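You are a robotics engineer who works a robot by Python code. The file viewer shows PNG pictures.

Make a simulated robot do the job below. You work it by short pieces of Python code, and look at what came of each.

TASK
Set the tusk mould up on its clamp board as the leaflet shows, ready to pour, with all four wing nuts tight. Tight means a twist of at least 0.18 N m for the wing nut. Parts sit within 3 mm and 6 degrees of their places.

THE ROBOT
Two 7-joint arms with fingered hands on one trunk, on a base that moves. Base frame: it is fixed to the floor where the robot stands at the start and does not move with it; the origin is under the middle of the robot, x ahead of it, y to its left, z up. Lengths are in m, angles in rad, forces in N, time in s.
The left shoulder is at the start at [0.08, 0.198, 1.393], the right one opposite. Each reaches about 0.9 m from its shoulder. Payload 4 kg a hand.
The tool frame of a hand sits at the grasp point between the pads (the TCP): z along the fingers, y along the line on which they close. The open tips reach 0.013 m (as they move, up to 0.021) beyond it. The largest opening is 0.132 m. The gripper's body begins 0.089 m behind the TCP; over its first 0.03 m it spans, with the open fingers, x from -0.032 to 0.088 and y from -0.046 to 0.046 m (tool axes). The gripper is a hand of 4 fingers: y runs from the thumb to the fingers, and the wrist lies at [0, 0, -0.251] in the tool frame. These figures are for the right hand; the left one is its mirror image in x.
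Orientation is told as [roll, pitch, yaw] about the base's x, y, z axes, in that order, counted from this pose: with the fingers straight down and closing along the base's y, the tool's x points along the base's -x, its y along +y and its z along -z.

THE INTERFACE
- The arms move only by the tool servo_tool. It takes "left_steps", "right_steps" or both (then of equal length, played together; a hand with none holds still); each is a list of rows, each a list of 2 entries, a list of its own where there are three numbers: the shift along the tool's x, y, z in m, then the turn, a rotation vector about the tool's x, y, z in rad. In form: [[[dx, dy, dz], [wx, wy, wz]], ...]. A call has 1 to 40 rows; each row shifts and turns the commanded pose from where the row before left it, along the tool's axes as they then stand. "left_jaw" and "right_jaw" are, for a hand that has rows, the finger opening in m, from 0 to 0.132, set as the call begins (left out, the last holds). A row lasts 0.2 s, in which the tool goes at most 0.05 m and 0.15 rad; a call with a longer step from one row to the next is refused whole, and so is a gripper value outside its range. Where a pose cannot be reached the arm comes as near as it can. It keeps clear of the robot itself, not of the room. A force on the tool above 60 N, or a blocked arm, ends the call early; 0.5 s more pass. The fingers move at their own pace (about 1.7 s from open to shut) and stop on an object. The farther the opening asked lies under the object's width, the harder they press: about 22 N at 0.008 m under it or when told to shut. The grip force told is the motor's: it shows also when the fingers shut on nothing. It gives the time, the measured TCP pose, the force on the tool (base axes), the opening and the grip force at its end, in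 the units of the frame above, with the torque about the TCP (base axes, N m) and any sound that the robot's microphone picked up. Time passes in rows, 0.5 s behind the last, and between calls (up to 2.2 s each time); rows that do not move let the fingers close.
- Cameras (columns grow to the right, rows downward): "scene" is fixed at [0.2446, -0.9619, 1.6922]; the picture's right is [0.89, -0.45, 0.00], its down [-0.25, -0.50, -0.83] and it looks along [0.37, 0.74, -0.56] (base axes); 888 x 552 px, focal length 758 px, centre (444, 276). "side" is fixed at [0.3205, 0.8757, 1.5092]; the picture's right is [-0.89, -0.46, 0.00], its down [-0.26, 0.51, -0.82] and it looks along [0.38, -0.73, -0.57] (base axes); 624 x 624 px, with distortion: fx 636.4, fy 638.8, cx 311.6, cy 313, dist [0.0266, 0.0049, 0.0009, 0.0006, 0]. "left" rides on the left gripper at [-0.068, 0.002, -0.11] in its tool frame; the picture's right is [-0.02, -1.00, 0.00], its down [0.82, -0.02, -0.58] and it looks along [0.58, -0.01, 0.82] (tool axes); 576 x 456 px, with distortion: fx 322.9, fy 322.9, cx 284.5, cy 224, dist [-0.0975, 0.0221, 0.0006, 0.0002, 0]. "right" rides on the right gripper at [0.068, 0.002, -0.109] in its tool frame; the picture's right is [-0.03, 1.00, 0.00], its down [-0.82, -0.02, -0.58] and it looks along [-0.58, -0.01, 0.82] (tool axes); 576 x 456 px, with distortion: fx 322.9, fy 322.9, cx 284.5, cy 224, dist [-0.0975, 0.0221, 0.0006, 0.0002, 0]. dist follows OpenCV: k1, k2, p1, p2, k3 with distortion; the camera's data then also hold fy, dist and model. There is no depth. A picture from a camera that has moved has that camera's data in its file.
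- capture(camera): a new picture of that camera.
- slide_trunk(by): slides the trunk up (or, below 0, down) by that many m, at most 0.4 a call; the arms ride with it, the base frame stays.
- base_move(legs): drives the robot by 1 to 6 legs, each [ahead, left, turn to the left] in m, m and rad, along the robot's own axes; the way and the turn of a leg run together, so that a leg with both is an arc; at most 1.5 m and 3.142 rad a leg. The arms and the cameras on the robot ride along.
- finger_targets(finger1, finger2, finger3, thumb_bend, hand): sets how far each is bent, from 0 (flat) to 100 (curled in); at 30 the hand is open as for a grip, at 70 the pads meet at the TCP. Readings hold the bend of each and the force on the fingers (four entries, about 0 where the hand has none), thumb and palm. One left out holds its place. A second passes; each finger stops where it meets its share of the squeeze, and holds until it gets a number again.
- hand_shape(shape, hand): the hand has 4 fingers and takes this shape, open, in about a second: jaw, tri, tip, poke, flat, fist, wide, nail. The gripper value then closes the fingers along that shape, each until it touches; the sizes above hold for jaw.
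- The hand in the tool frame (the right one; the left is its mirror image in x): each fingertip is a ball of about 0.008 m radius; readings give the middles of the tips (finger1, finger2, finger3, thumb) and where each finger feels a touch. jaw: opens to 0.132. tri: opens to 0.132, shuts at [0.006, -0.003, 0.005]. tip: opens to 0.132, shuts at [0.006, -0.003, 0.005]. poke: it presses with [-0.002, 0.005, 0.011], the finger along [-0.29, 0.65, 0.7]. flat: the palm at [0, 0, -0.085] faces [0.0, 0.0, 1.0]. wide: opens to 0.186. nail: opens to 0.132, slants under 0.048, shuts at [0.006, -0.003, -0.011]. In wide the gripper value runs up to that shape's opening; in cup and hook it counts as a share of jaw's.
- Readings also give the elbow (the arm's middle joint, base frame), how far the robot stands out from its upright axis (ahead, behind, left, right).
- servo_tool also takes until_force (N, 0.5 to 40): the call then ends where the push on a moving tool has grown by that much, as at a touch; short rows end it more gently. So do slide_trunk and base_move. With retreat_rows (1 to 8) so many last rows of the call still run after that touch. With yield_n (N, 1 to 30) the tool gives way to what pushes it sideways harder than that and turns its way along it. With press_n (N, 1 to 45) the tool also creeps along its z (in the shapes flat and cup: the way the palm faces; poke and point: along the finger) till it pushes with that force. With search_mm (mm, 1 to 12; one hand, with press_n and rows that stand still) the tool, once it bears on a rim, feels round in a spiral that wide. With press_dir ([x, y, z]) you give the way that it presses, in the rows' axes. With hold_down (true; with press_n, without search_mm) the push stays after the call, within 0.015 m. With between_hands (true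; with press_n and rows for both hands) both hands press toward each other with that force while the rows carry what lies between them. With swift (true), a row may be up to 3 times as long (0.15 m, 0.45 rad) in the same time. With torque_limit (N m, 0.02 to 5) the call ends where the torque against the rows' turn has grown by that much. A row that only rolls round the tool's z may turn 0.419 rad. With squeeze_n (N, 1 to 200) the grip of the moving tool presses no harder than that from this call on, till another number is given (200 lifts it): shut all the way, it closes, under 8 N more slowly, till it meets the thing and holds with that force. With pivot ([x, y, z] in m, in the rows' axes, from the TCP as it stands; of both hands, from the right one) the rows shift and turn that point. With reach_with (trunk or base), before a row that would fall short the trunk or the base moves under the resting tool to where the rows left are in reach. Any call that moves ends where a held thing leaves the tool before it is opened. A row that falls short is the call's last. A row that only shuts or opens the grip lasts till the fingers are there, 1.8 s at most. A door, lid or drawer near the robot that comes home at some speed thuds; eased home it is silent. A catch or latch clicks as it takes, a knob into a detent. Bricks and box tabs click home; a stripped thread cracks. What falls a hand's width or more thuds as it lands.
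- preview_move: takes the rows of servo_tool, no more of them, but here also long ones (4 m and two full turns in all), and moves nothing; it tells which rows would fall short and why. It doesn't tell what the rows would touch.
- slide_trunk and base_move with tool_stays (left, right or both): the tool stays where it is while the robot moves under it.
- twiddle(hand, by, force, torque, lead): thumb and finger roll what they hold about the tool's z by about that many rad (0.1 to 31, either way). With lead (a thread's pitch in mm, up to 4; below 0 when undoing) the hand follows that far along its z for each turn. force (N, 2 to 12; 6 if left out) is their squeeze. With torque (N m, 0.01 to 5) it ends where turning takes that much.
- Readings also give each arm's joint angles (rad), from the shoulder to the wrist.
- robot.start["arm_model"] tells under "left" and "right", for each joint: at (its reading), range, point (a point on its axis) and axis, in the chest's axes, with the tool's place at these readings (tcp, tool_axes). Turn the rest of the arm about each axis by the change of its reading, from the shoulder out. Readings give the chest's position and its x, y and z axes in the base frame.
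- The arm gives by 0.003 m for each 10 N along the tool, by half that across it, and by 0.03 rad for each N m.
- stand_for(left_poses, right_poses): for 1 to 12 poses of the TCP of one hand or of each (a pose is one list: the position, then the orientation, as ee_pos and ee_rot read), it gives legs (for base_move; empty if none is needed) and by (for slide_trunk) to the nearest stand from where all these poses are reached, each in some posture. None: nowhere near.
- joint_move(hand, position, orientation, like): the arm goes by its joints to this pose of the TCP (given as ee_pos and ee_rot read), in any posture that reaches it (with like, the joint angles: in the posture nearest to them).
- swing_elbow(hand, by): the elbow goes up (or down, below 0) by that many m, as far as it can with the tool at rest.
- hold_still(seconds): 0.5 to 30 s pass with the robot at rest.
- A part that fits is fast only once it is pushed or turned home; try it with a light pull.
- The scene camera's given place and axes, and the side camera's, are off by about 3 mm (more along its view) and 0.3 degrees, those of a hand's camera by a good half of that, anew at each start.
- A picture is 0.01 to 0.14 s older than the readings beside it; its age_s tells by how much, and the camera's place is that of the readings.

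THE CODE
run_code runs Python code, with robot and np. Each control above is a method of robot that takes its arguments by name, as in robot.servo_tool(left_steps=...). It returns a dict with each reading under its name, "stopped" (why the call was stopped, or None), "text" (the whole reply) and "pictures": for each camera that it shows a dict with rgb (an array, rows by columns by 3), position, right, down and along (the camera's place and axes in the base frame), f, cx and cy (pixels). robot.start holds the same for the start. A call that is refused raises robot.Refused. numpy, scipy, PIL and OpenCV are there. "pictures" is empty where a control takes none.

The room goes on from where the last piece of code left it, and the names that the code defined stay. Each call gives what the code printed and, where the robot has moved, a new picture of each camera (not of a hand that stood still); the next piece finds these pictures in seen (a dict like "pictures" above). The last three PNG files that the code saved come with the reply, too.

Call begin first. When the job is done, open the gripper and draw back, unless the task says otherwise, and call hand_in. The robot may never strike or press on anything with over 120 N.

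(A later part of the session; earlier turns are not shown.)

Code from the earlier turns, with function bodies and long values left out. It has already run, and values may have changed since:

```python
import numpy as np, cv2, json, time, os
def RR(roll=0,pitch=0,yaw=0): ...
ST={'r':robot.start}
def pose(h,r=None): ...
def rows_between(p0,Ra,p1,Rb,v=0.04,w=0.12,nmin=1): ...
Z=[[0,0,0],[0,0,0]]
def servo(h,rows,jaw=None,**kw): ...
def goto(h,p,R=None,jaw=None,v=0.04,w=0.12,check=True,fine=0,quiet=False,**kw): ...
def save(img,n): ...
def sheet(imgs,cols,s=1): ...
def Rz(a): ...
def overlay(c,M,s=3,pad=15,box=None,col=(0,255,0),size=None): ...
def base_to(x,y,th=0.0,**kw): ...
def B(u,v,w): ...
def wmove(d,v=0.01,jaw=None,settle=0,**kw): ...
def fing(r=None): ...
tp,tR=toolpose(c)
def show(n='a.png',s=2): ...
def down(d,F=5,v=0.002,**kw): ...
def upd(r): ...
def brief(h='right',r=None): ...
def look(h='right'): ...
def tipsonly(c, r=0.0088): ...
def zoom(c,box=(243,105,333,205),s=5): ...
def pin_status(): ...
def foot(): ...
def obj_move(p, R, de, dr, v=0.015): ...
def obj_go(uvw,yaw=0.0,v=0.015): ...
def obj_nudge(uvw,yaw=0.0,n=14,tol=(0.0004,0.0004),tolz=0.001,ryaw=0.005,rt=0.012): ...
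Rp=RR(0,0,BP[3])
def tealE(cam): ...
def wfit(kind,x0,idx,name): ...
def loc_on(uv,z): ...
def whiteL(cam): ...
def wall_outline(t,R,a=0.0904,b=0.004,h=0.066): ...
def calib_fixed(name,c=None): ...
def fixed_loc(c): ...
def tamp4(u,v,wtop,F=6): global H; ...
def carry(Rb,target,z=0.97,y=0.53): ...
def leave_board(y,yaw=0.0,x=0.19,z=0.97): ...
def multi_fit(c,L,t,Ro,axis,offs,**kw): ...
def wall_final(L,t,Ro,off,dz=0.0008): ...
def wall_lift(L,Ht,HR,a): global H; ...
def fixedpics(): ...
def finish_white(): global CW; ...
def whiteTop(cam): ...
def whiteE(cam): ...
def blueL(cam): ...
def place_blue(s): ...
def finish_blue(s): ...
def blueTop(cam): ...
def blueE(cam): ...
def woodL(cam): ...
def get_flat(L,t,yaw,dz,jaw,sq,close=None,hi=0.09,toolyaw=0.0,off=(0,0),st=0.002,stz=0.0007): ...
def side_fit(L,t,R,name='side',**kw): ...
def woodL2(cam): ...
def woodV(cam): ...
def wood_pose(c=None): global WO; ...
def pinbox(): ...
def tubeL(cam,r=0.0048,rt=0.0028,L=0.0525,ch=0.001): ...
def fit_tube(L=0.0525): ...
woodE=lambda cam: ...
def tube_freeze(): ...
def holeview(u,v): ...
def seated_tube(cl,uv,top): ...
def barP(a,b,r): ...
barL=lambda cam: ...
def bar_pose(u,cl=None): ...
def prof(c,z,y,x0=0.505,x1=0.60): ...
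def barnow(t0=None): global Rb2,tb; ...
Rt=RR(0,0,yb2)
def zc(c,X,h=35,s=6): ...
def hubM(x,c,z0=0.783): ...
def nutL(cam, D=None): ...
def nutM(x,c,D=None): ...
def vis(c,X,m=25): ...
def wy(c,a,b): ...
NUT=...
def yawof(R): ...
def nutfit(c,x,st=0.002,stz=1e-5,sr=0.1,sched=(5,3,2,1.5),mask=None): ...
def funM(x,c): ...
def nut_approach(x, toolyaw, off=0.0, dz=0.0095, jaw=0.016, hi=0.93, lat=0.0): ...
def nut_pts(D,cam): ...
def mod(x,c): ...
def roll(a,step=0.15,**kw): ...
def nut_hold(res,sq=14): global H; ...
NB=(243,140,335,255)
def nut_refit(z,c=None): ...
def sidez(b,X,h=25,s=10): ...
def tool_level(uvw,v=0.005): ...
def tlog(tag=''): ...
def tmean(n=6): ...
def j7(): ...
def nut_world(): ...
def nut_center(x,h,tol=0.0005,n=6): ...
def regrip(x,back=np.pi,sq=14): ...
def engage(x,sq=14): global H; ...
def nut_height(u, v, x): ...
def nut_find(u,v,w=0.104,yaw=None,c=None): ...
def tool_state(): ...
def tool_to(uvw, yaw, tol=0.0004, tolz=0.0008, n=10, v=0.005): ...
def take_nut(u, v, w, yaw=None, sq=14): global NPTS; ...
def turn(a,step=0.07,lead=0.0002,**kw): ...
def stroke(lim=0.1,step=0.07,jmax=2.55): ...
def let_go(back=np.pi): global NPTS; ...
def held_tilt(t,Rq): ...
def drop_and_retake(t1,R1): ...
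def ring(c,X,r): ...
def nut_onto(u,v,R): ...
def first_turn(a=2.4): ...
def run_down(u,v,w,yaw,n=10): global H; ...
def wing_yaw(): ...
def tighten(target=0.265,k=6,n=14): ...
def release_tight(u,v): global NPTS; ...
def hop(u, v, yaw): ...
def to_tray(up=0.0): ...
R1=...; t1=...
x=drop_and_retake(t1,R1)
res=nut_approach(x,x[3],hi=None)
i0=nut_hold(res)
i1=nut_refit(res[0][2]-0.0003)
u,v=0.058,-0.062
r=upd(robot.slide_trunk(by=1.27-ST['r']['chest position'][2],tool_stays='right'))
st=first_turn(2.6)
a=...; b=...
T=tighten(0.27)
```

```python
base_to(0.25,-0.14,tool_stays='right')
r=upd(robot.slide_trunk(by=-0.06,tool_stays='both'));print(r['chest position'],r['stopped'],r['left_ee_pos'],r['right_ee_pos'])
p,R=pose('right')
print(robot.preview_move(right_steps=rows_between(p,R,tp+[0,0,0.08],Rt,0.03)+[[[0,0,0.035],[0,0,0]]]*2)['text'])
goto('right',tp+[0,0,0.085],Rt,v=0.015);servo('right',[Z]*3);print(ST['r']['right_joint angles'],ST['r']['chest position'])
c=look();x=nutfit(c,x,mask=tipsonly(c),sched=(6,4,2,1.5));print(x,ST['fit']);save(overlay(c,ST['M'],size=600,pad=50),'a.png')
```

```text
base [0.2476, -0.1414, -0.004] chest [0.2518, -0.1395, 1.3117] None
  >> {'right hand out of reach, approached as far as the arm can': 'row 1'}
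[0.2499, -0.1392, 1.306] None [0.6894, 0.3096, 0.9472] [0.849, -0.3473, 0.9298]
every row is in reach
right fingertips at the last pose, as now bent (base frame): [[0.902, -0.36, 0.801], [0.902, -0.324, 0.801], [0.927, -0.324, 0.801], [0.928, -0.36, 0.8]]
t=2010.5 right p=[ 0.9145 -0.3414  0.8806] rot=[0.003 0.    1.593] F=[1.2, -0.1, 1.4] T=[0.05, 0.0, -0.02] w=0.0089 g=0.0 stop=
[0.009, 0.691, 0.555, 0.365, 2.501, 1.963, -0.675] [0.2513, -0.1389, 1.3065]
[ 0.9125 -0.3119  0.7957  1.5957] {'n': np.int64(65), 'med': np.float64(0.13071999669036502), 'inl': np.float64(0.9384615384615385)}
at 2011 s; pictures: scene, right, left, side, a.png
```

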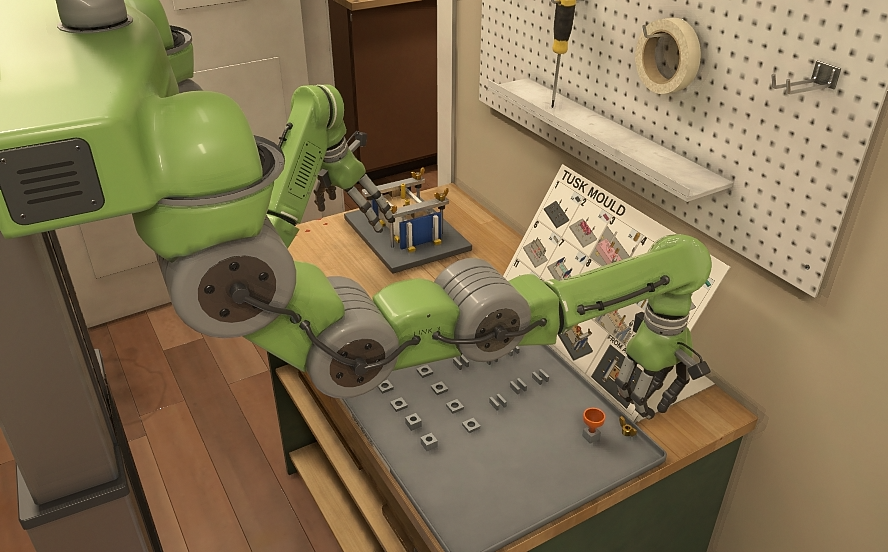

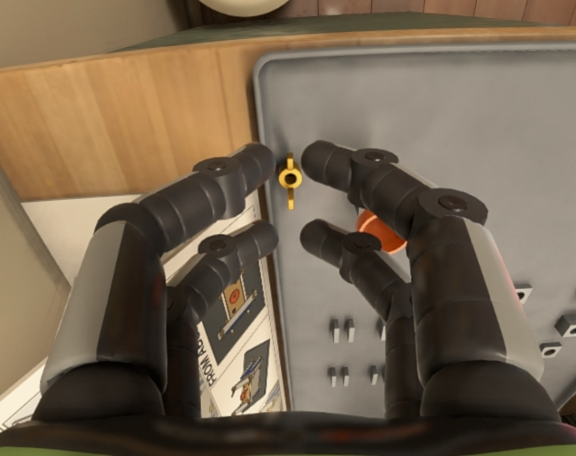

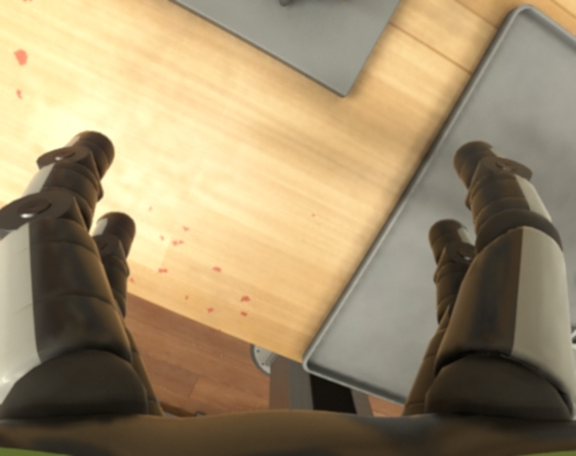

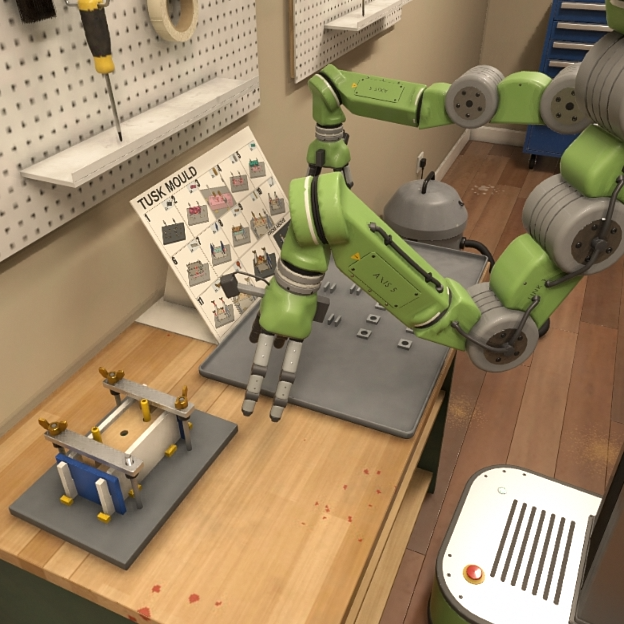

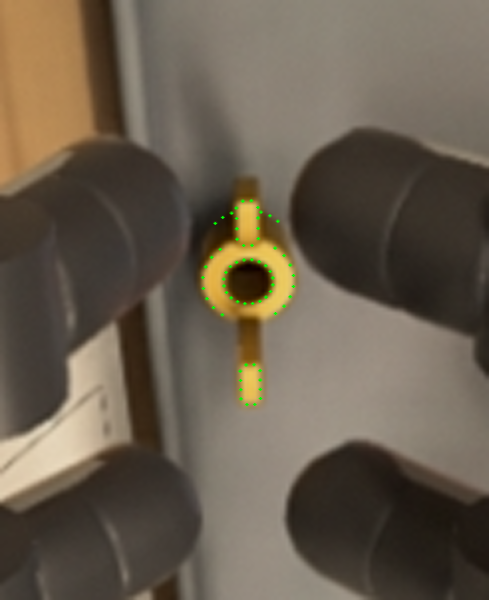

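```python
res=nut_approach(x,x[3],off=-0.0338,dz=0.0123,jaw=0.0095,hi=None);fing();print(ST['r']['right_joint angles'],ST['r']['chest position'])
c=look();save(zoom(c,(160,120,420,320),4),'a.png')
```

```text
nut [ 0.9135 -0.3115  0.7957  1.5969] inl 0.98 66
  nut in tool [-33.3  -0.1  29.3] [-0.003 -0.003  0.005] inl 0.92 0
  nut in tool [-33.5   0.2  12.7] [-0.003 -0.002 -0.003] inl 0.89 5
t=2019.3 right p=[ 0.9131 -0.345   0.8083] rot=[-0.003  0.001  1.591] F=[-1.0, 0.4, 0.4] T=[0.02, -0.05, -0.01] w=0.0093 g=0.1 stop=
   fingers [0.1, 0.0, 1.1, 0.0, 0.4, 0.0] [[17.5, 13.2, 5.2], [-18.1, 12.0, 4.4], [-17.5, -11.7, 5.3], [17.9, -13.4, 4.2]]
[0.014, 0.812, 0.258, 0.353, 2.621, 1.703, -0.553] [0.2511, -0.1402, 1.3068]
at 2019 s; pictures: scene, right, side, a.png
```

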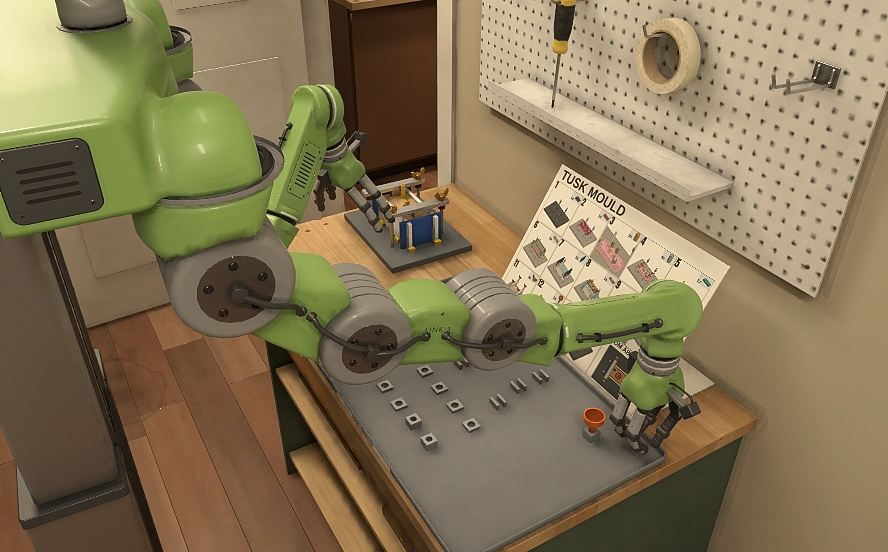

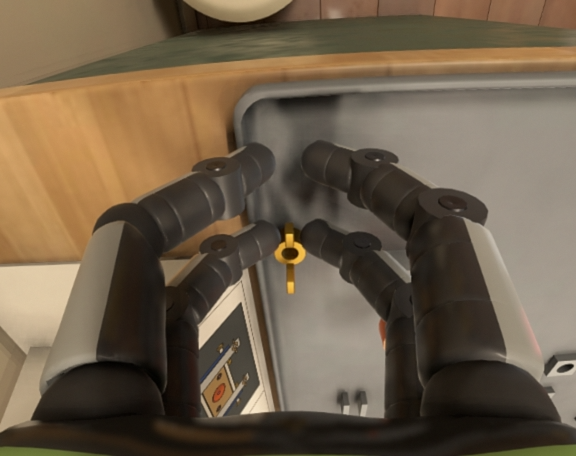

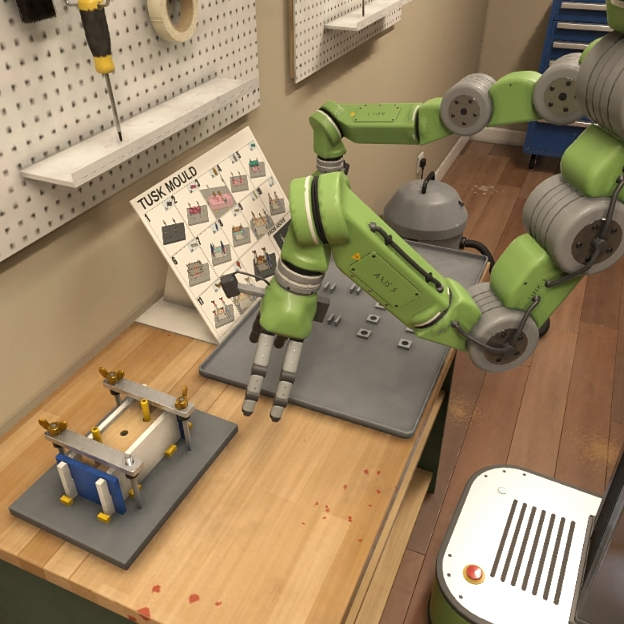

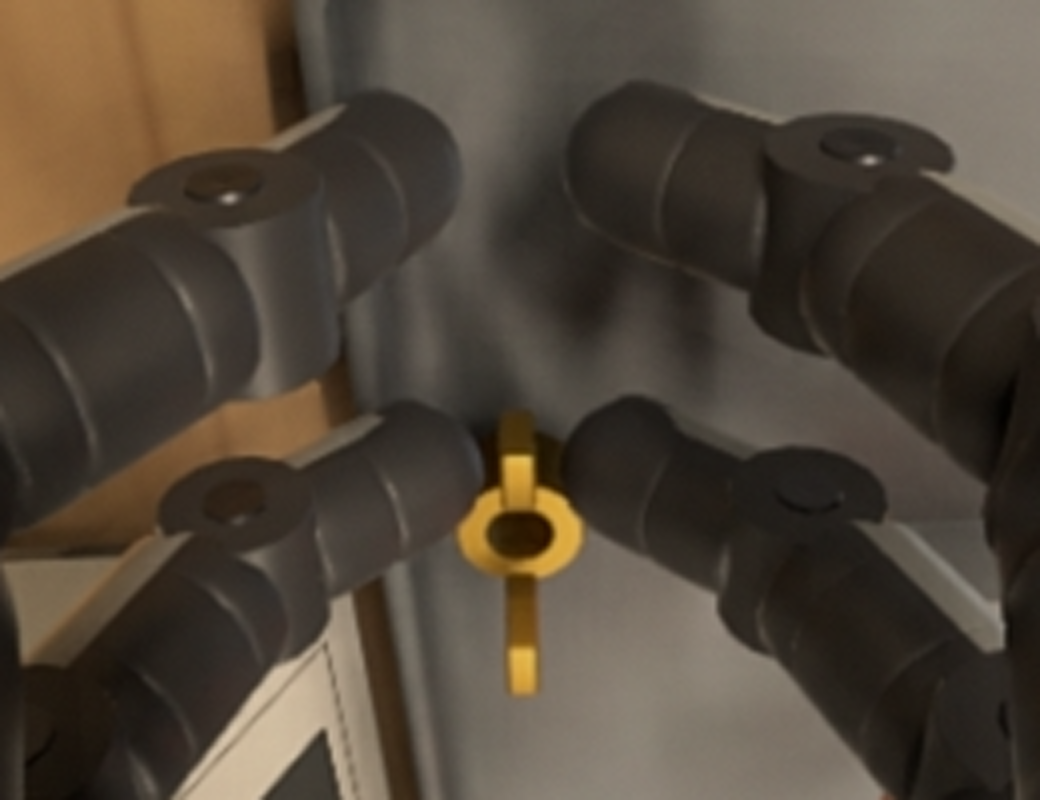

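```python
servo('right',[Z],0.0,squeeze_n=9);servo('right',[Z,Z]);brief();fing();t1,R1,i0=held_tilt(*res)
wmove([0,0,0.008],v=0.001,settle=3);t1,R1,i1=held_tilt(t1,R1);ims=[i0,i1]
if np.abs(R1[:2,2]).max()<0.12:
    wmove([-0.008,-0.028,0],v=0.005,settle=1,until_force=4);brief()
    if not ST['r']['stopped']:
        wmove([-0.145,0,0],v=0.008,settle=1);wmove([0,0.045,0],v=0.008,settle=1);t1,R1,i2=held_tilt(t1,R1);ims.append(i2)
        down(0.012,F=1.2,v=0.0007);t1,R1,i3=held_tilt(t1,R1);ims.append(i3)
save(sheet(ims,4),'a.png')
```

```text
t=2020.6 right p=[ 0.9133 -0.3449  0.8078] rot=[-0.002  0.001  1.593] F=[0.15, -0.07, -0.27] T=[0.0, 0.0, 0.01] w=0.0006 g=9.4 stop=
   fingers [0.0, 7.8, 7.7, 0.1, 0.0, 0.0] [[18.0, 5.3, 4.0], [-18.9, 8.4, 5.5], [-18.1, -7.6, 5.1], [18.6, -6.1, 4.2]]
  in hand [-34.2   0.6  13.1] axis [-0.036  0.04  -0.999] inl 0.94
  in hand [-34.4   0.8  13.6] axis [-0.034  0.109 -0.993] inl 0.79
t=2024.6 right p=[ 0.9059 -0.3729  0.8149] rot=[-0.002  0.001  1.593] F=[-0.5, -0.2, -0.3] T=[-0.03, 0.03, -0.02] w=0.0006 g=9.1 stop=
  in hand [-34.8   0.8  14.1] axis [-0.092  0.106 -0.99 ] inl 0.79
t=2034.6 right p=[ 0.7613 -0.3273  0.8058] rot=[-0.004  0.001  1.592] F=[0.0, -0.1, -0.2] T=[0.04, 0.0, -0.01] w=0.0006 g=8.7 stop=stopped in row 15 (right hand): the force on the tool changed by as much as
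  in hand [-34.9   0.7  12.9] axis [ 0.002  0.044 -0.999] inl 0.94
at 2035 s; pictures: scene, right, side, a.png
```

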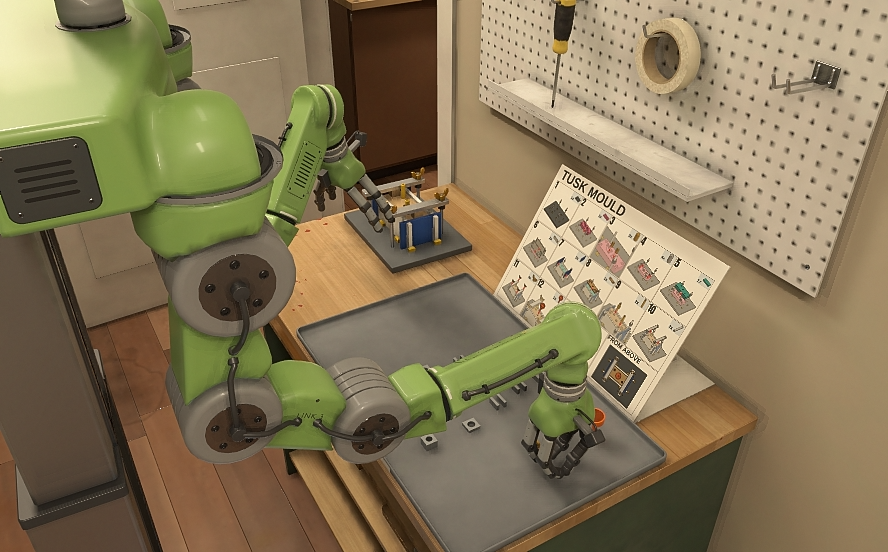

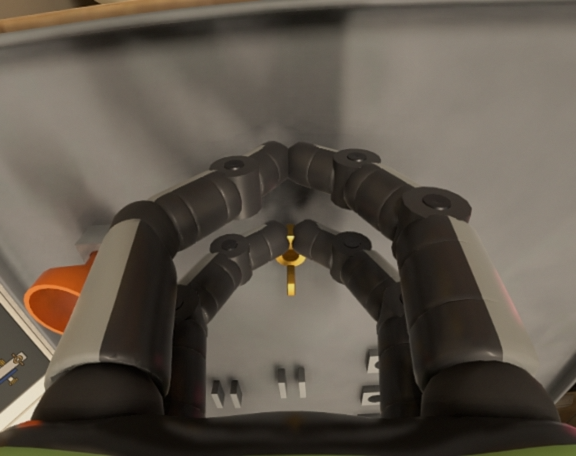

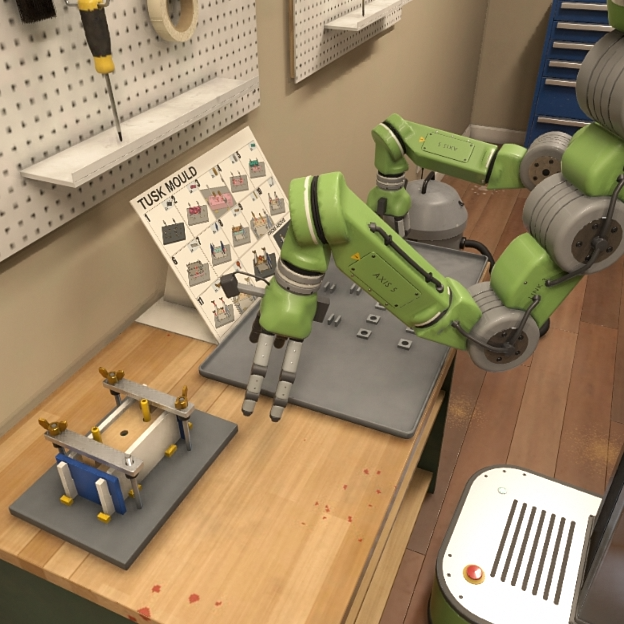

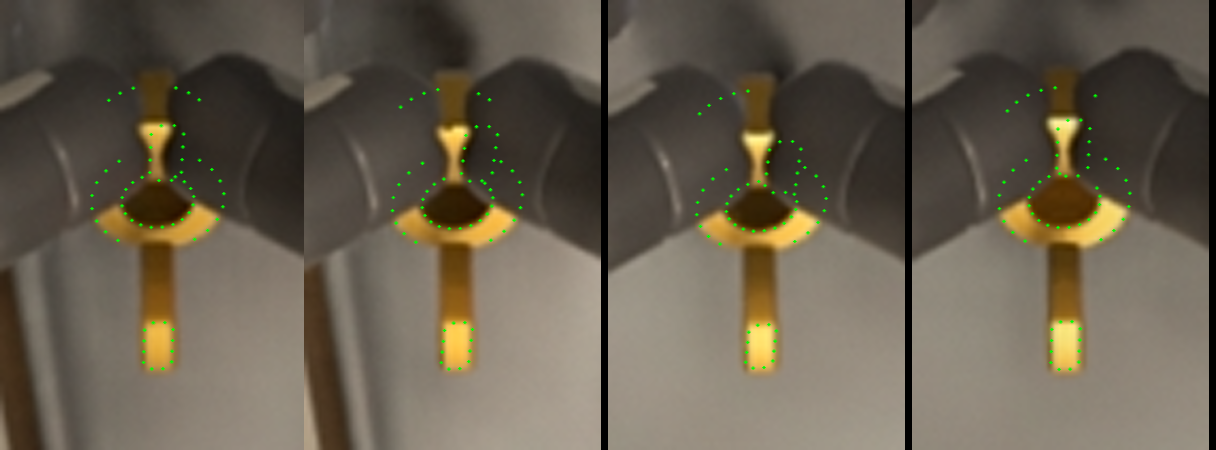

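```python
x=drop_and_retake(t1,np.array(res[1]));print(x)
res=nut_approach(x,x[3],hi=None)
i0=nut_hold(res);i1=nut_refit(res[0][2]-0.0003);save(sheet([i0[:,:920],i1],2),'a.png')
u,v=0.058,0.062
p,R=pose('right');goto('right',[p[0],p[1],0.93],R,v=0.02,quiet=True);base_to(0.2,-0.1)
carry(Rp,np.array([0.78,0.46,0.975]),z=0.99)
bb=nut_onto(u,v,Rp);show('c.png')
a,b=fixedpics();save(sheet([zoom(ST['c'],NB,5),sidez(a,B(u,v,0.105)),sidez(b,B(u,v,0.105))],3),'b.png')
```

```text
[ 0.7602 -0.2919  0.7957  1.5943]
  nut [ 0.7608 -0.2936  0.7957  1.6019] inl 0.94 66
  nut in tool [-0.5  0.7 30.2] [ 0.001 -0.001  0.003] inl 0.92 1
  nut in tool [0.2 0.1 8.5] [ 0.002 -0.002 -0.005] inl 0.92 2
t=2044.2 right p=[ 0.7593 -0.2927  0.8029] rot=[0.001 0.002 1.597] F=[-0.1, 0.6, 0.1] T=[0.0, -0.01, 0.03] w=0.0159 g=0.1 stop=
t=2045.9 right p=[ 0.7603 -0.2942  0.8035] rot=[0.001 0.002 1.597] F=[0.02, -0.02, -0.12] T=[-0.01, 0.0, 0.02] w=0.0005 g=14.1 stop=
   fingers [12.7, 13.3, 13.5, 0.0, 12.6, 0.0] [[17.6, 8.2, 4.9], [-18.3, 8.3, 4.2], [-18.3, -5.3, 4.8], [18.5, -5.8, 4.1]]
   fingers [12.7, 13.3, 13.5, 0.0, 12.5, 0.0] [[17.6, 8.2, 4.9], [-18.3, 8.3, 4.2], [-18.3, -5.3, 4.8], [18.5, -5.8, 4.1]]
  held n=42 med=0.18 inl=0.93 d(mm)=[-0.74  0.85  0.02] r(mrad)=[ 20.    6.5 -10.6]
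  held [-0.5   0.93  8.55] axis [-0.004  0.022 -1.   ] wing [-1.     0.015  0.004]
  held n=42 med=0.18 inl=0.90 d(mm)=[-0. -0.  0.] r(mrad)=[ 20.6   1.9 -14.2]
  held [-0.32  0.92  8.22] axis [-0.002  0.021 -1.   ] wing [-1.     0.014  0.002] foot [-0.3   0.67 20.62]
base [0.1985, -0.1011, 0.006] chest [0.1981, -0.0944, 1.3059] None
base [0.2291, 0.5284, 0.001] chest [0.2341, 0.5348, 1.3077] None
[-0.302, 0.175, 1.136, 0.607, 2.176, 2.477, -0.702] [0.2343, 0.533, 1.3091]
  foot err mm [-0.19 -0.18 22.3 ] axis [-1. 10.] n 143 inl 0.81 held 0.78 [-0.02 -0.33  0.  ] F [-0.5, 0.0, -0.7]
  foot err mm [-0.23  0.21  0.  ] axis [ 1. 13.] n 122 inl 0.85 held 0.83 [-0.05 -0.29  0.  ] F [0.8, -0.5, 0.3]
  foot err mm [-0.25  0.21  9.01] axis [ 1. 11.] n 121 inl 0.86 held 0.85 [-0.05 -0.31  0.  ] F [0.8, -0.5, 0.3]
  foot err mm [-0.24  0.19  0.03] axis [ 0. 11.] n 111 inl 0.86 held 0.80 [-0.04 -0.28  0.  ] F [0.4, 1.0, 0.5]
  nudge True [[-0.2, 0.2, 0.8]]
  foot [ 57.8   62.23 104.03] axis [0. 7.] F [0.4, 1.0, 0.5] held 0.80
t=2066.3 right p=[0.7911 0.4823 0.9099] rot=[ 0.002 -0.001  1.607] F=[-2.9, -0.4, 2.1] T=[0.0, 0.0, -0.02] w=0.0003 g=13.9 stop=stopped in row 16 (right hand): the force on the tool changed by as much as
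  foot [58.32 61.74 92.92] axis [3. 9.] F [-2.9, -0.4, 2.1] held 0.73
   fingers [13.0, 13.4, 12.7, 0.0, 11.6, 0.1] [[17.8, 7.0, 5.5], [-18.3, 8.3, 4.2], [-18.3, -5.3, 4.8], [19.7, -7.3, 5.3]]
at 2066 s; pictures: scene, right, left, side, a.png, c.png, b.png
```

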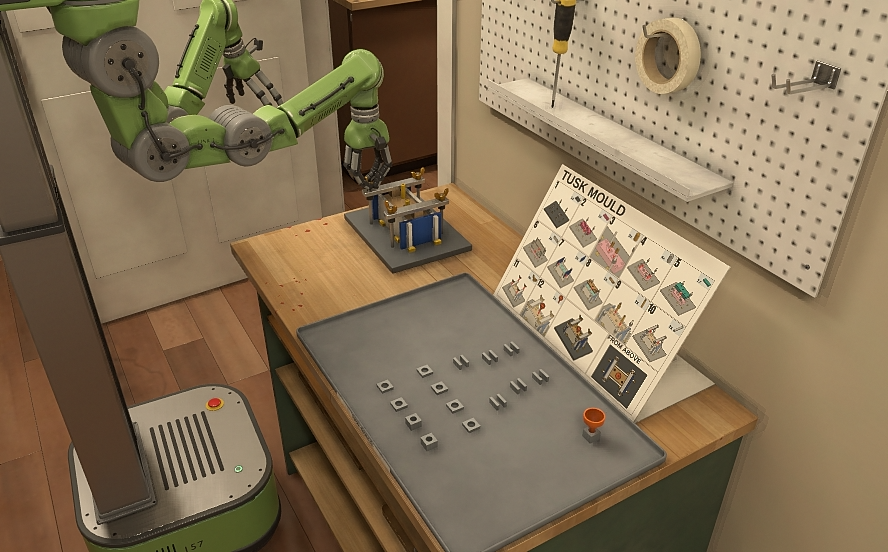

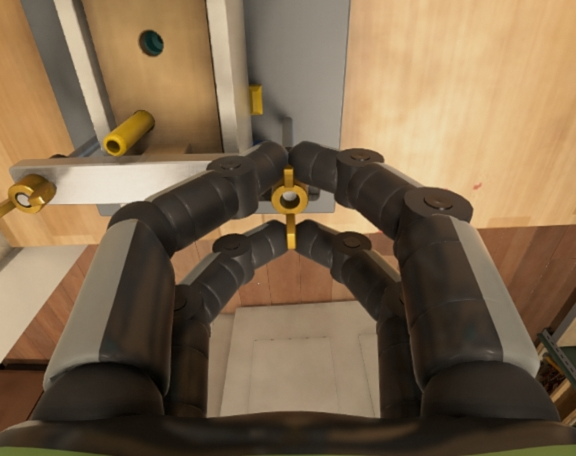

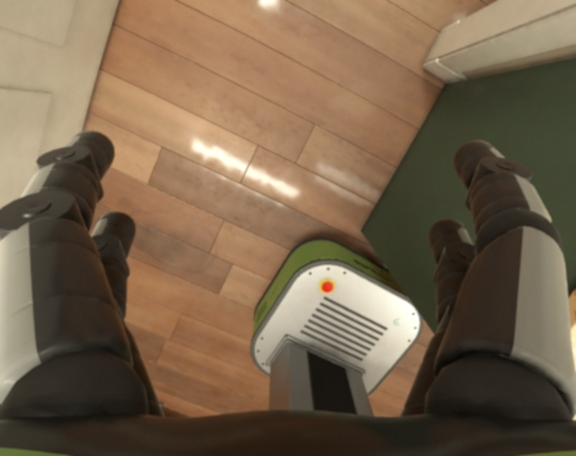

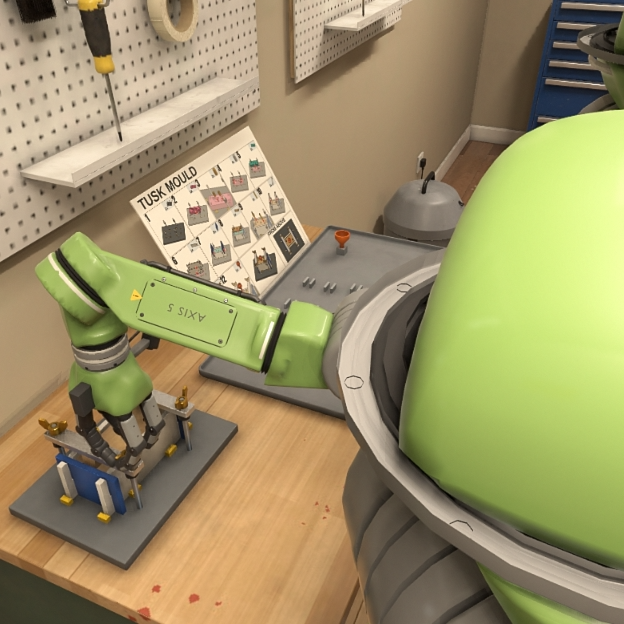

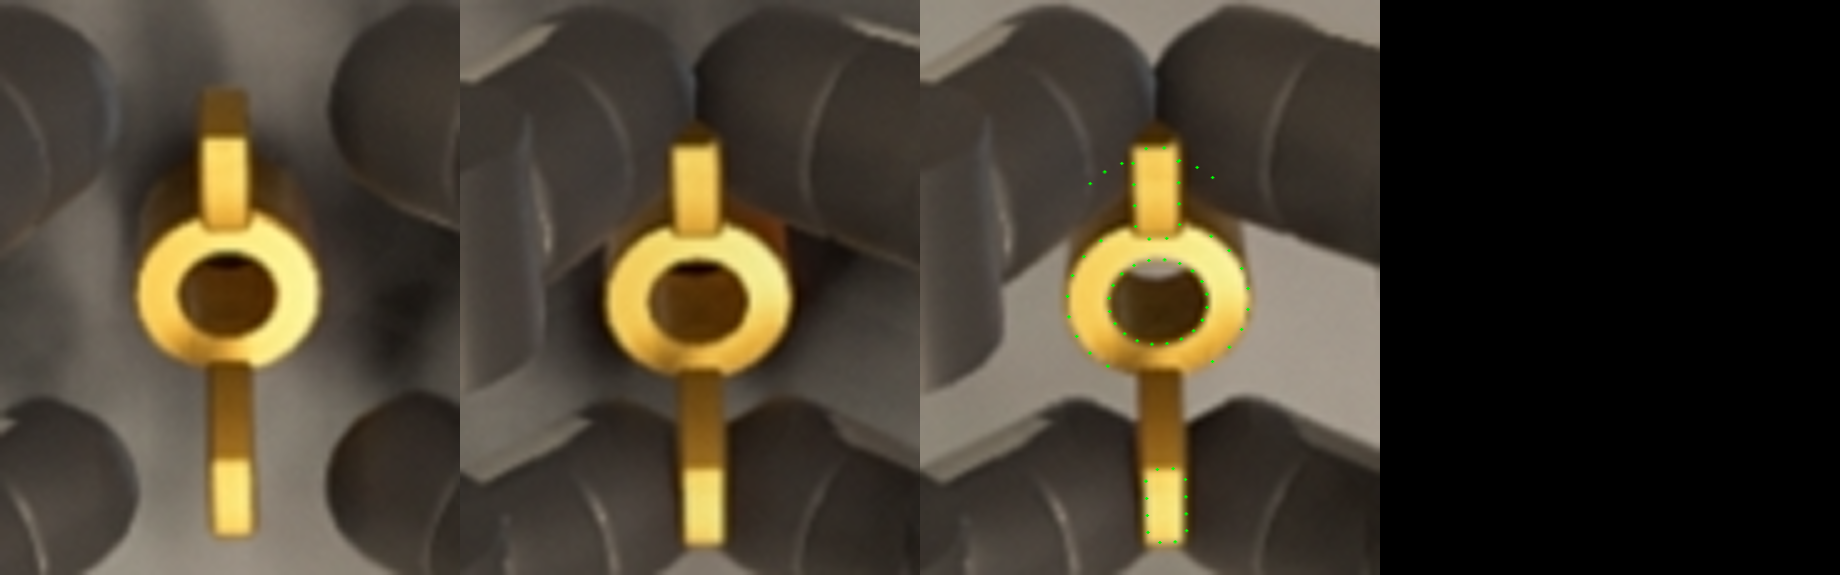

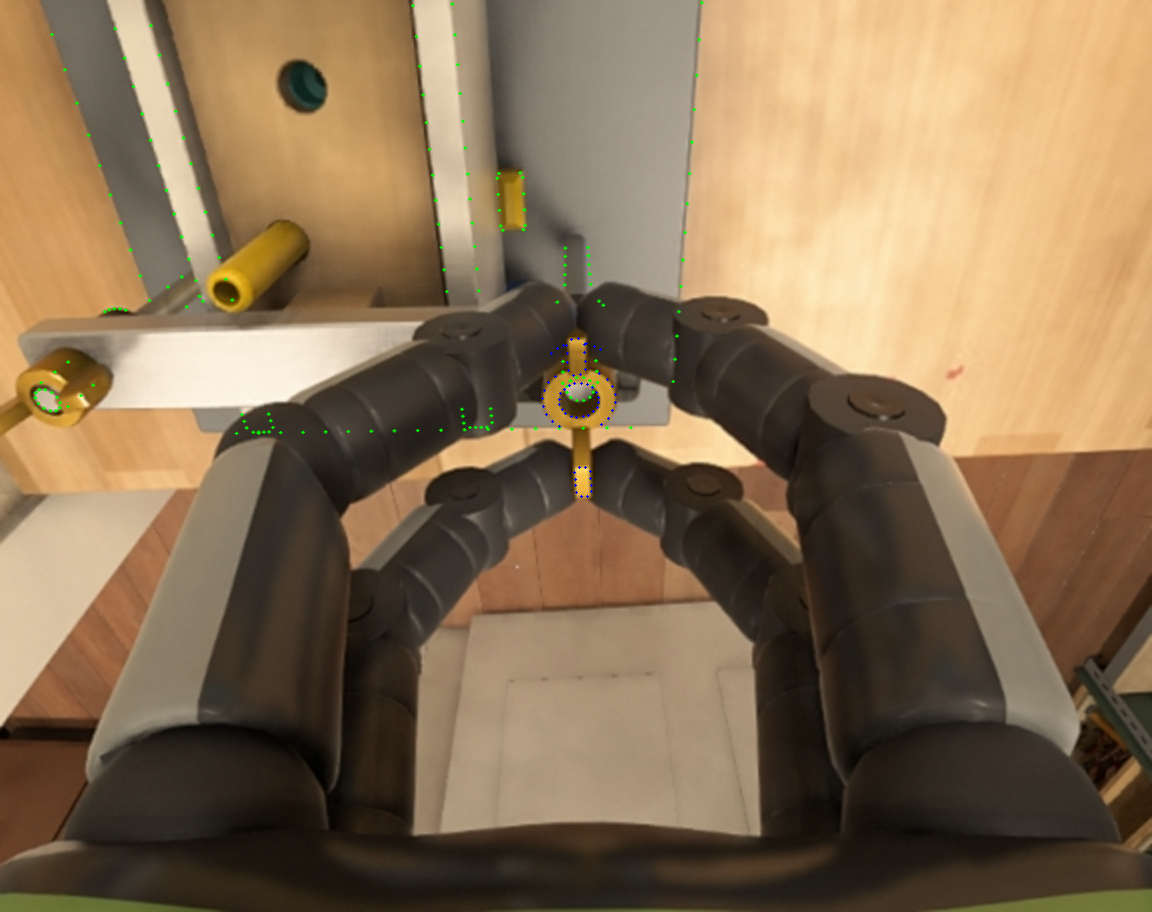

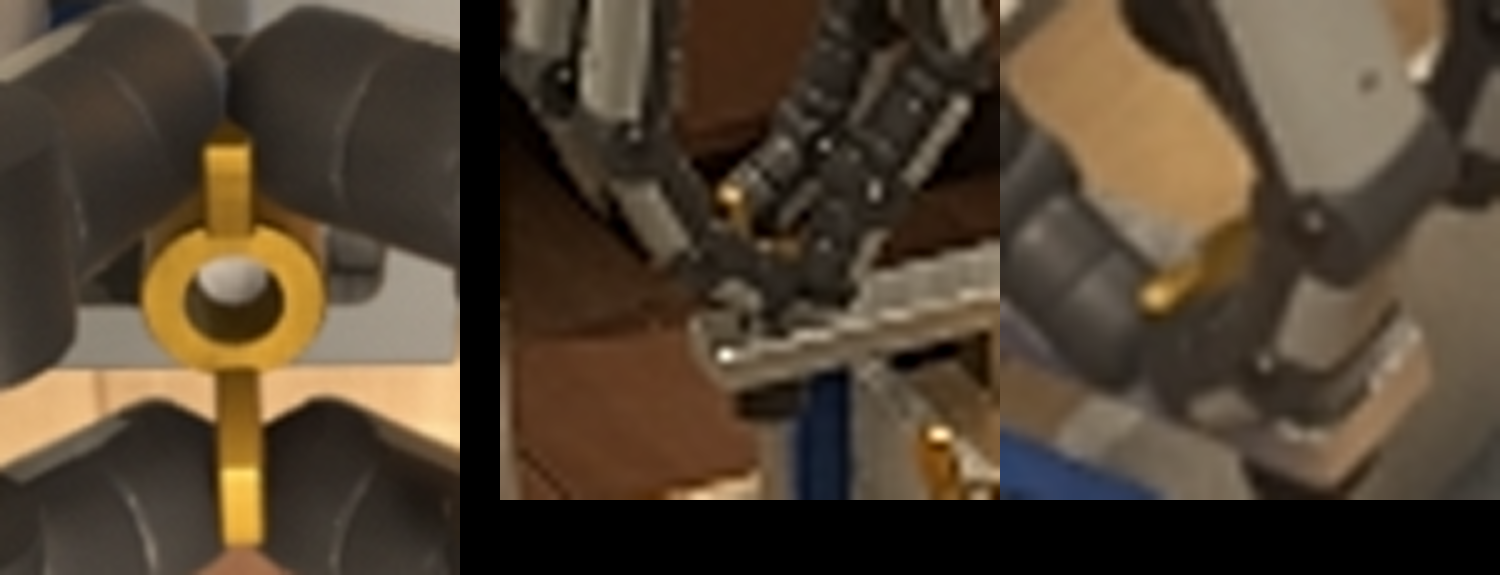

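```python
st=first_turn(2.6);pin_status()
if not st:
    yaw=let_go()
    done=run_down(u,v,0.1050,yaw,n=9);print(done)
    a,b=fixedpics();save(sheet([zoom(look(),NB,5),sidez(a,B(u,v,0.105)),sidez(b,B(u,v,0.105))],3),'b.png')
```

```text
first z=0.9096 xy [0.7914, 0.4839] yaw -0.993 j7 1.77 F [0.3, -2.0, 2.9] T [-0.02, 0.03, 0.01] fing [12.5, 13.1, 12.8, 0.0, 13.1]  []
  foot [57.75 61.58 91.66] axis [  7. -12.] F [0.3, -2.0, 2.9] held 0.90
  nut at [ 57.9  62.1 105.5] foot 93.1 yaw -0.963 n 64 inl 0.81 | board n 150 inl 0.75 shift [-0.3 -0.7  0.1]
t=2082.2 right p=[0.7919 0.4827 0.9096] rot=[-0.007 -0.002  2.179] F=[-0.3, 0.3, -0.3] T=[0.01, 0.0, 0.01] w=0.0164 g=0.1 stop=
  centred (np.True_, [0.1, -0.1, 0.3], [-8.0, 1.0, 2.0], 1) (np.True_, [0.3, -0.2, 0.0], [-1.0, -6.0, 1.0], 1)
gripped z=0.9101 xy [0.7911, 0.4834] yaw 2.178 j7 -1.10 F [2.27, 1.03, -0.13] T [0.04, 0.01, -0.03] fing [12.5, 12.0, 13.6, 0.0, 13.4]  []
fwd z=0.9100 xy [0.7908, 0.4829] yaw 0.579 j7 0.39 F [0.5, -1.4, -0.4] T [-0.01, -0.05, -0.01] fing [12.3, 12.4, 12.6, 0.0, 13.7]  []
fwd z=0.9096 xy [0.7901, 0.4828] yaw -1.017 j7 1.87 F [-2.2, -1.6, -0.1] T [-0.08, 0.0, 0.03] fing [12.0, 12.2, 12.8, 0.0, 13.8]  []
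fwd z=0.9095 xy [0.7901, 0.4831] yaw -1.701 j7 2.49 F [-0.5, 0.7, 0.8] T [-0.01, 0.01, 0.05] fing [12.3, 12.5, 12.7, 0.0, 13.5]  []
  nut at [ 57.2  62.1 105.7] foot 93.3 yaw -1.685 n 66 inl 0.80 | board n 137 inl 0.87 shift [0.4 0.3 0.3]
t=2104.4 right p=[0.791 0.483 0.91 ] rot=[0.    0.002 1.448] F=[-0.5, 0.7, 0.5] T=[0.01, -0.02, 0.02] w=0.0146 g=0.1 stop=
  centred (np.True_, [0.3, 0.0, -0.7], [-2.0, -0.0, -8.0], 1) (np.True_, [-0.2, -0.3, -0.7], [-1.0, 1.0, -8.0], 1)
gripped z=0.9094 xy [0.7905, 0.4822] yaw 1.447 j7 -0.36 F [2.17, 0.41, -0.07] T [-0.03, -0.03, 0.06] fing [12.0, 11.7, 11.9, 0.0, 13.8]  []
fwd z=0.9094 xy [0.7903, 0.4827] yaw -0.148 j7 1.11 F [1.3, -1.9, -1.0] T [0.01, 0.05, 0.0] fing [12.4, 11.9, 11.9, 0.0, 13.9]  []
fwd z=0.9091 xy [0.7902, 0.4832] yaw -1.592 j7 2.45 F [-3.5, -1.6, 0.7] T [0.03, 0.04, 0.05] fing [13.2, 11.6, 12.6, 0.0, 15.4]  []
  nut at [ 57.9  62.1 103.8] foot 91.4 yaw -1.583 n 66 inl 0.80 | board n 140 inl 0.86 shift [ 0.1  0.1 -0. ]
t=2124.3 right p=[0.7911 0.482  0.909 ] rot=[ 0.    -0.002  1.559] F=[0.0, -0.9, -0.7] T=[0.01, -0.01, 0.02] w=0.0162 g=0.2 stop=
  centred (np.True_, [0.3, 0.2, -0.3], [0.0, 3.0, 3.0], 1) (np.True_, [0.2, 0.0, -0.3], [0.0, 1.0, 2.0], 1)
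gripped z=0.9087 xy [0.791, 0.4823] yaw 1.559 j7 -0.45 F [-0.56, 0.24, 0.38] T [-0.04, 0.05, 0.04] fing [12.6, 12.5, 11.6, 0.0, 13.1]  []
fwd z=0.9084 xy [0.7913, 0.4825] yaw -0.038 j7 1.05 F [1.0, 2.2, 0.2] T [0.03, -0.02, 0.07] fing [12.8, 13.3, 12.2, 0.2, 12.7]  []
fwd z=0.9082 xy [0.7915, 0.4823] yaw -1.538 j7 2.43 F [0.7, -1.6, -0.3] T [0.01, -0.04, 0.02] fing [13.0, 13.5, 12.2, 0.1, 13.1]  []
  nut at [ 57.9  62.  103.3] foot 90.9 yaw -1.538 n 66 inl 0.74 | board n 137 inl 0.86 shift [ 0.2 -0.3 -0.4]
t=2144.0 right p=[0.7907 0.4832 0.908 ] rot=[-0.002  0.005  1.602] F=[0.4, -0.3, -0.8] T=[0.03, -0.03, 0.0] w=0.0156 g=0.0 stop=
  centred (np.True_, [0.0, -0.1, -0.7], [1.0, -2.0, -1.0], 1) (np.True_, [-0.2, 0.0, 0.5], [-0.0, -3.0, -1.0], 2)
gripped z=0.9081 xy [0.791, 0.4852] yaw 1.602 j7 -0.46 F [1.67, -0.17, -0.05] T [0.01, -0.04, -0.03] fing [12.9, 11.9, 12.9, 0.1, 13.2]  []
fwd z=0.9057 xy [0.791, 0.4843] yaw -0.003 j7 1.04 F [0.3, -2.4, -0.9] T [-0.01, -0.03, 0.03] fing [12.2, 12.1, 12.4, 0.1, 13.8]  []
fwd z=0.9072 xy [0.7912, 0.4831] yaw -1.511 j7 2.45 F [0.3, 0.2, -0.2] T [-0.02, 0.02, 0.06] fing [12.5, 12.7, 11.9, 0.0, 12.8]  []
  nut at [ 57.5  62.  103.5] foot 91.1 yaw -1.502 n 65 inl 0.82 | board n 141 inl 0.80 shift [-0.2  0.3  0.8]
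t=2163.9 right p=[0.7906 0.4828 0.9074] rot=[-0.003 -0.005  1.632] F=[0.5, 0.3, -0.9] T=[0.03, 0.0, 0.04] w=0.0145 g=0.1 stop=
  centred (np.True_, [0.2, 0.2, 0.1], [-2.0, 4.0, -6.0], 1) (np.True_, [0.1, 0.1, 0.2], [-3.0, 3.0, -7.0], 1)
gripped z=0.9069 xy [0.7915, 0.4833] yaw 1.632 j7 -0.49 F [1.83, 0.4, 0.5] T [0.01, -0.05, -0.01] fing [11.6, 12.1, 12.3, 0.0, 13.5]  []
fwd z=0.9069 xy [0.7905, 0.4835] yaw 0.033 j7 1.02 F [1.5, -2.4, 0.0] T [-0.04, 0.01, 0.05] fing [12.1, 12.4, 12.4, 0.0, 14.1]  []
fwd z=0.9062 xy [0.7898, 0.4834] yaw -1.498 j7 2.42 F [0.7, -1.6, -0.4] T [0.06, 0.03, 0.06] fing [12.5, 12.9, 11.9, 0.0, 13.6]  []
  nut at [ 57.5  62.  102.9] foot 90.5 yaw -1.505 n 66 inl 0.95 | board n 143 inl 0.80 shift [ 0.  -0.6  0.1]
t=2183.3 right p=[0.7916 0.4838 0.9077] rot=[-0.004  0.002  1.641] F=[-0.1, -0.2, -0.5] T=[0.0, -0.03, -0.02] w=0.0159 g=0.0 stop=
  centred (np.True_, [-0.0, 0.7, -0.8], [-5.0, -1.0, 4.0], 1) (np.True_, [0.2, 0.3, -0.0], [-5.0, -2.0, 4.0], 4)
gripped z=0.9072 xy [0.7894, 0.4836] yaw 1.641 j7 -0.48 F [-0.23, -0.13, 0.1] T [-0.08, -0.01, 0.0] fing [12.0, 12.3, 11.5, 0.0, 12.3]  []
fwd z=0.9069 xy [0.7893, 0.4838] yaw 0.039 j7 1.00 F [0.8, -1.9, 0.2] T [0.01, 0.04, 0.04] fing [11.9, 11.8, 11.6, 0.1, 13.9]  []
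fwd z=0.9069 xy [0.7894, 0.4837] yaw -1.504 j7 2.44 F [-0.5, -2.4, 1.1] T [-0.01, -0.01, 0.03] fing [13.6, 11.2, 10.6, 0.0, 14.3]  []
  nut at [ 57.4  62.  102.7] foot 90.3 yaw -1.503 n 65 inl 0.86 | board n 143 inl 0.84 shift [-0.2 -0.3 -0.6]
t=2204.6 right p=[0.7904 0.4839 0.9064] rot=[0.001 0.    1.635] F=[-1.0, 0.1, -0.2] T=[0.02, -0.01, -0.01] w=0.016 g=0.1 stop=
  centred (np.True_, [0.1, -0.0, -0.2], [-0.0, -0.0, -2.0], 1) (np.True_, [-0.3, 0.2, 0.0], [-0.0, -2.0, -2.0], 0)
gripped z=0.9052 xy [0.7902, 0.4837] yaw 1.636 j7 -0.49 F [-0.39, -0.09, -0.21] T [0.04, -0.01, 0.0] fing [12.0, 12.8, 12.0, 0.0, 12.2]  []
fwd z=0.9051 xy [0.7906, 0.4834] yaw 0.039 j7 1.02 F [2.2, 1.9, 0.4] T [0.04, 0.0, 0.02] fing [12.0, 13.3, 11.8, 0.1, 12.3]  []
fwd z=0.9047 xy [0.7918, 0.4834] yaw -1.497 j7 2.45 F [2.0, -1.4, -1.6] T [-0.01, -0.02, -0.01] fing [12.0, 13.4, 12.1, 0.1, 12.2]  []
  nut at [ 57.7  62.  101.6] foot 89.2 yaw -1.486 n 65 inl 0.91 | board n 143 inl 0.81 shift [-0.1 -0.6 -0.2]
t=2225.0 right p=[0.79   0.484  0.9063] rot=[-0.005  0.001  1.647] F=[-0.1, -0.3, 0.4] T=[0.04, -0.01, -0.01] w=0.0155 g=0.1 stop=
  centred (np.True_, [0.0, 0.1, 0.2], [-4.0, -2.0, -8.0], 1) (np.True_, [0.3, -0.1, 0.1], [-4.0, -3.0, -0.0], 2)
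gripped z=0.9059 xy [0.7908, 0.4831] yaw 1.653 j7 -0.50 F [0.41, 0.01, 0.01] T [0.03, 0.0, -0.02] fing [12.2, 12.6, 12.8, 0.1, 12.4]  []
fwd z=0.9057 xy [0.791, 0.4832] yaw 1.035 j7 0.08 F [0.7, -1.6, 0.5] T [0.0, -0.01, 0.0] fing [12.8, 12.7, 13.9, 0.0, 13.0] stopped in row 9 (right hand): the torque grew by the amount asked; the commanded pose is now the measured one []
True
at 2231 s; pictures: scene, right, side, b.png
```

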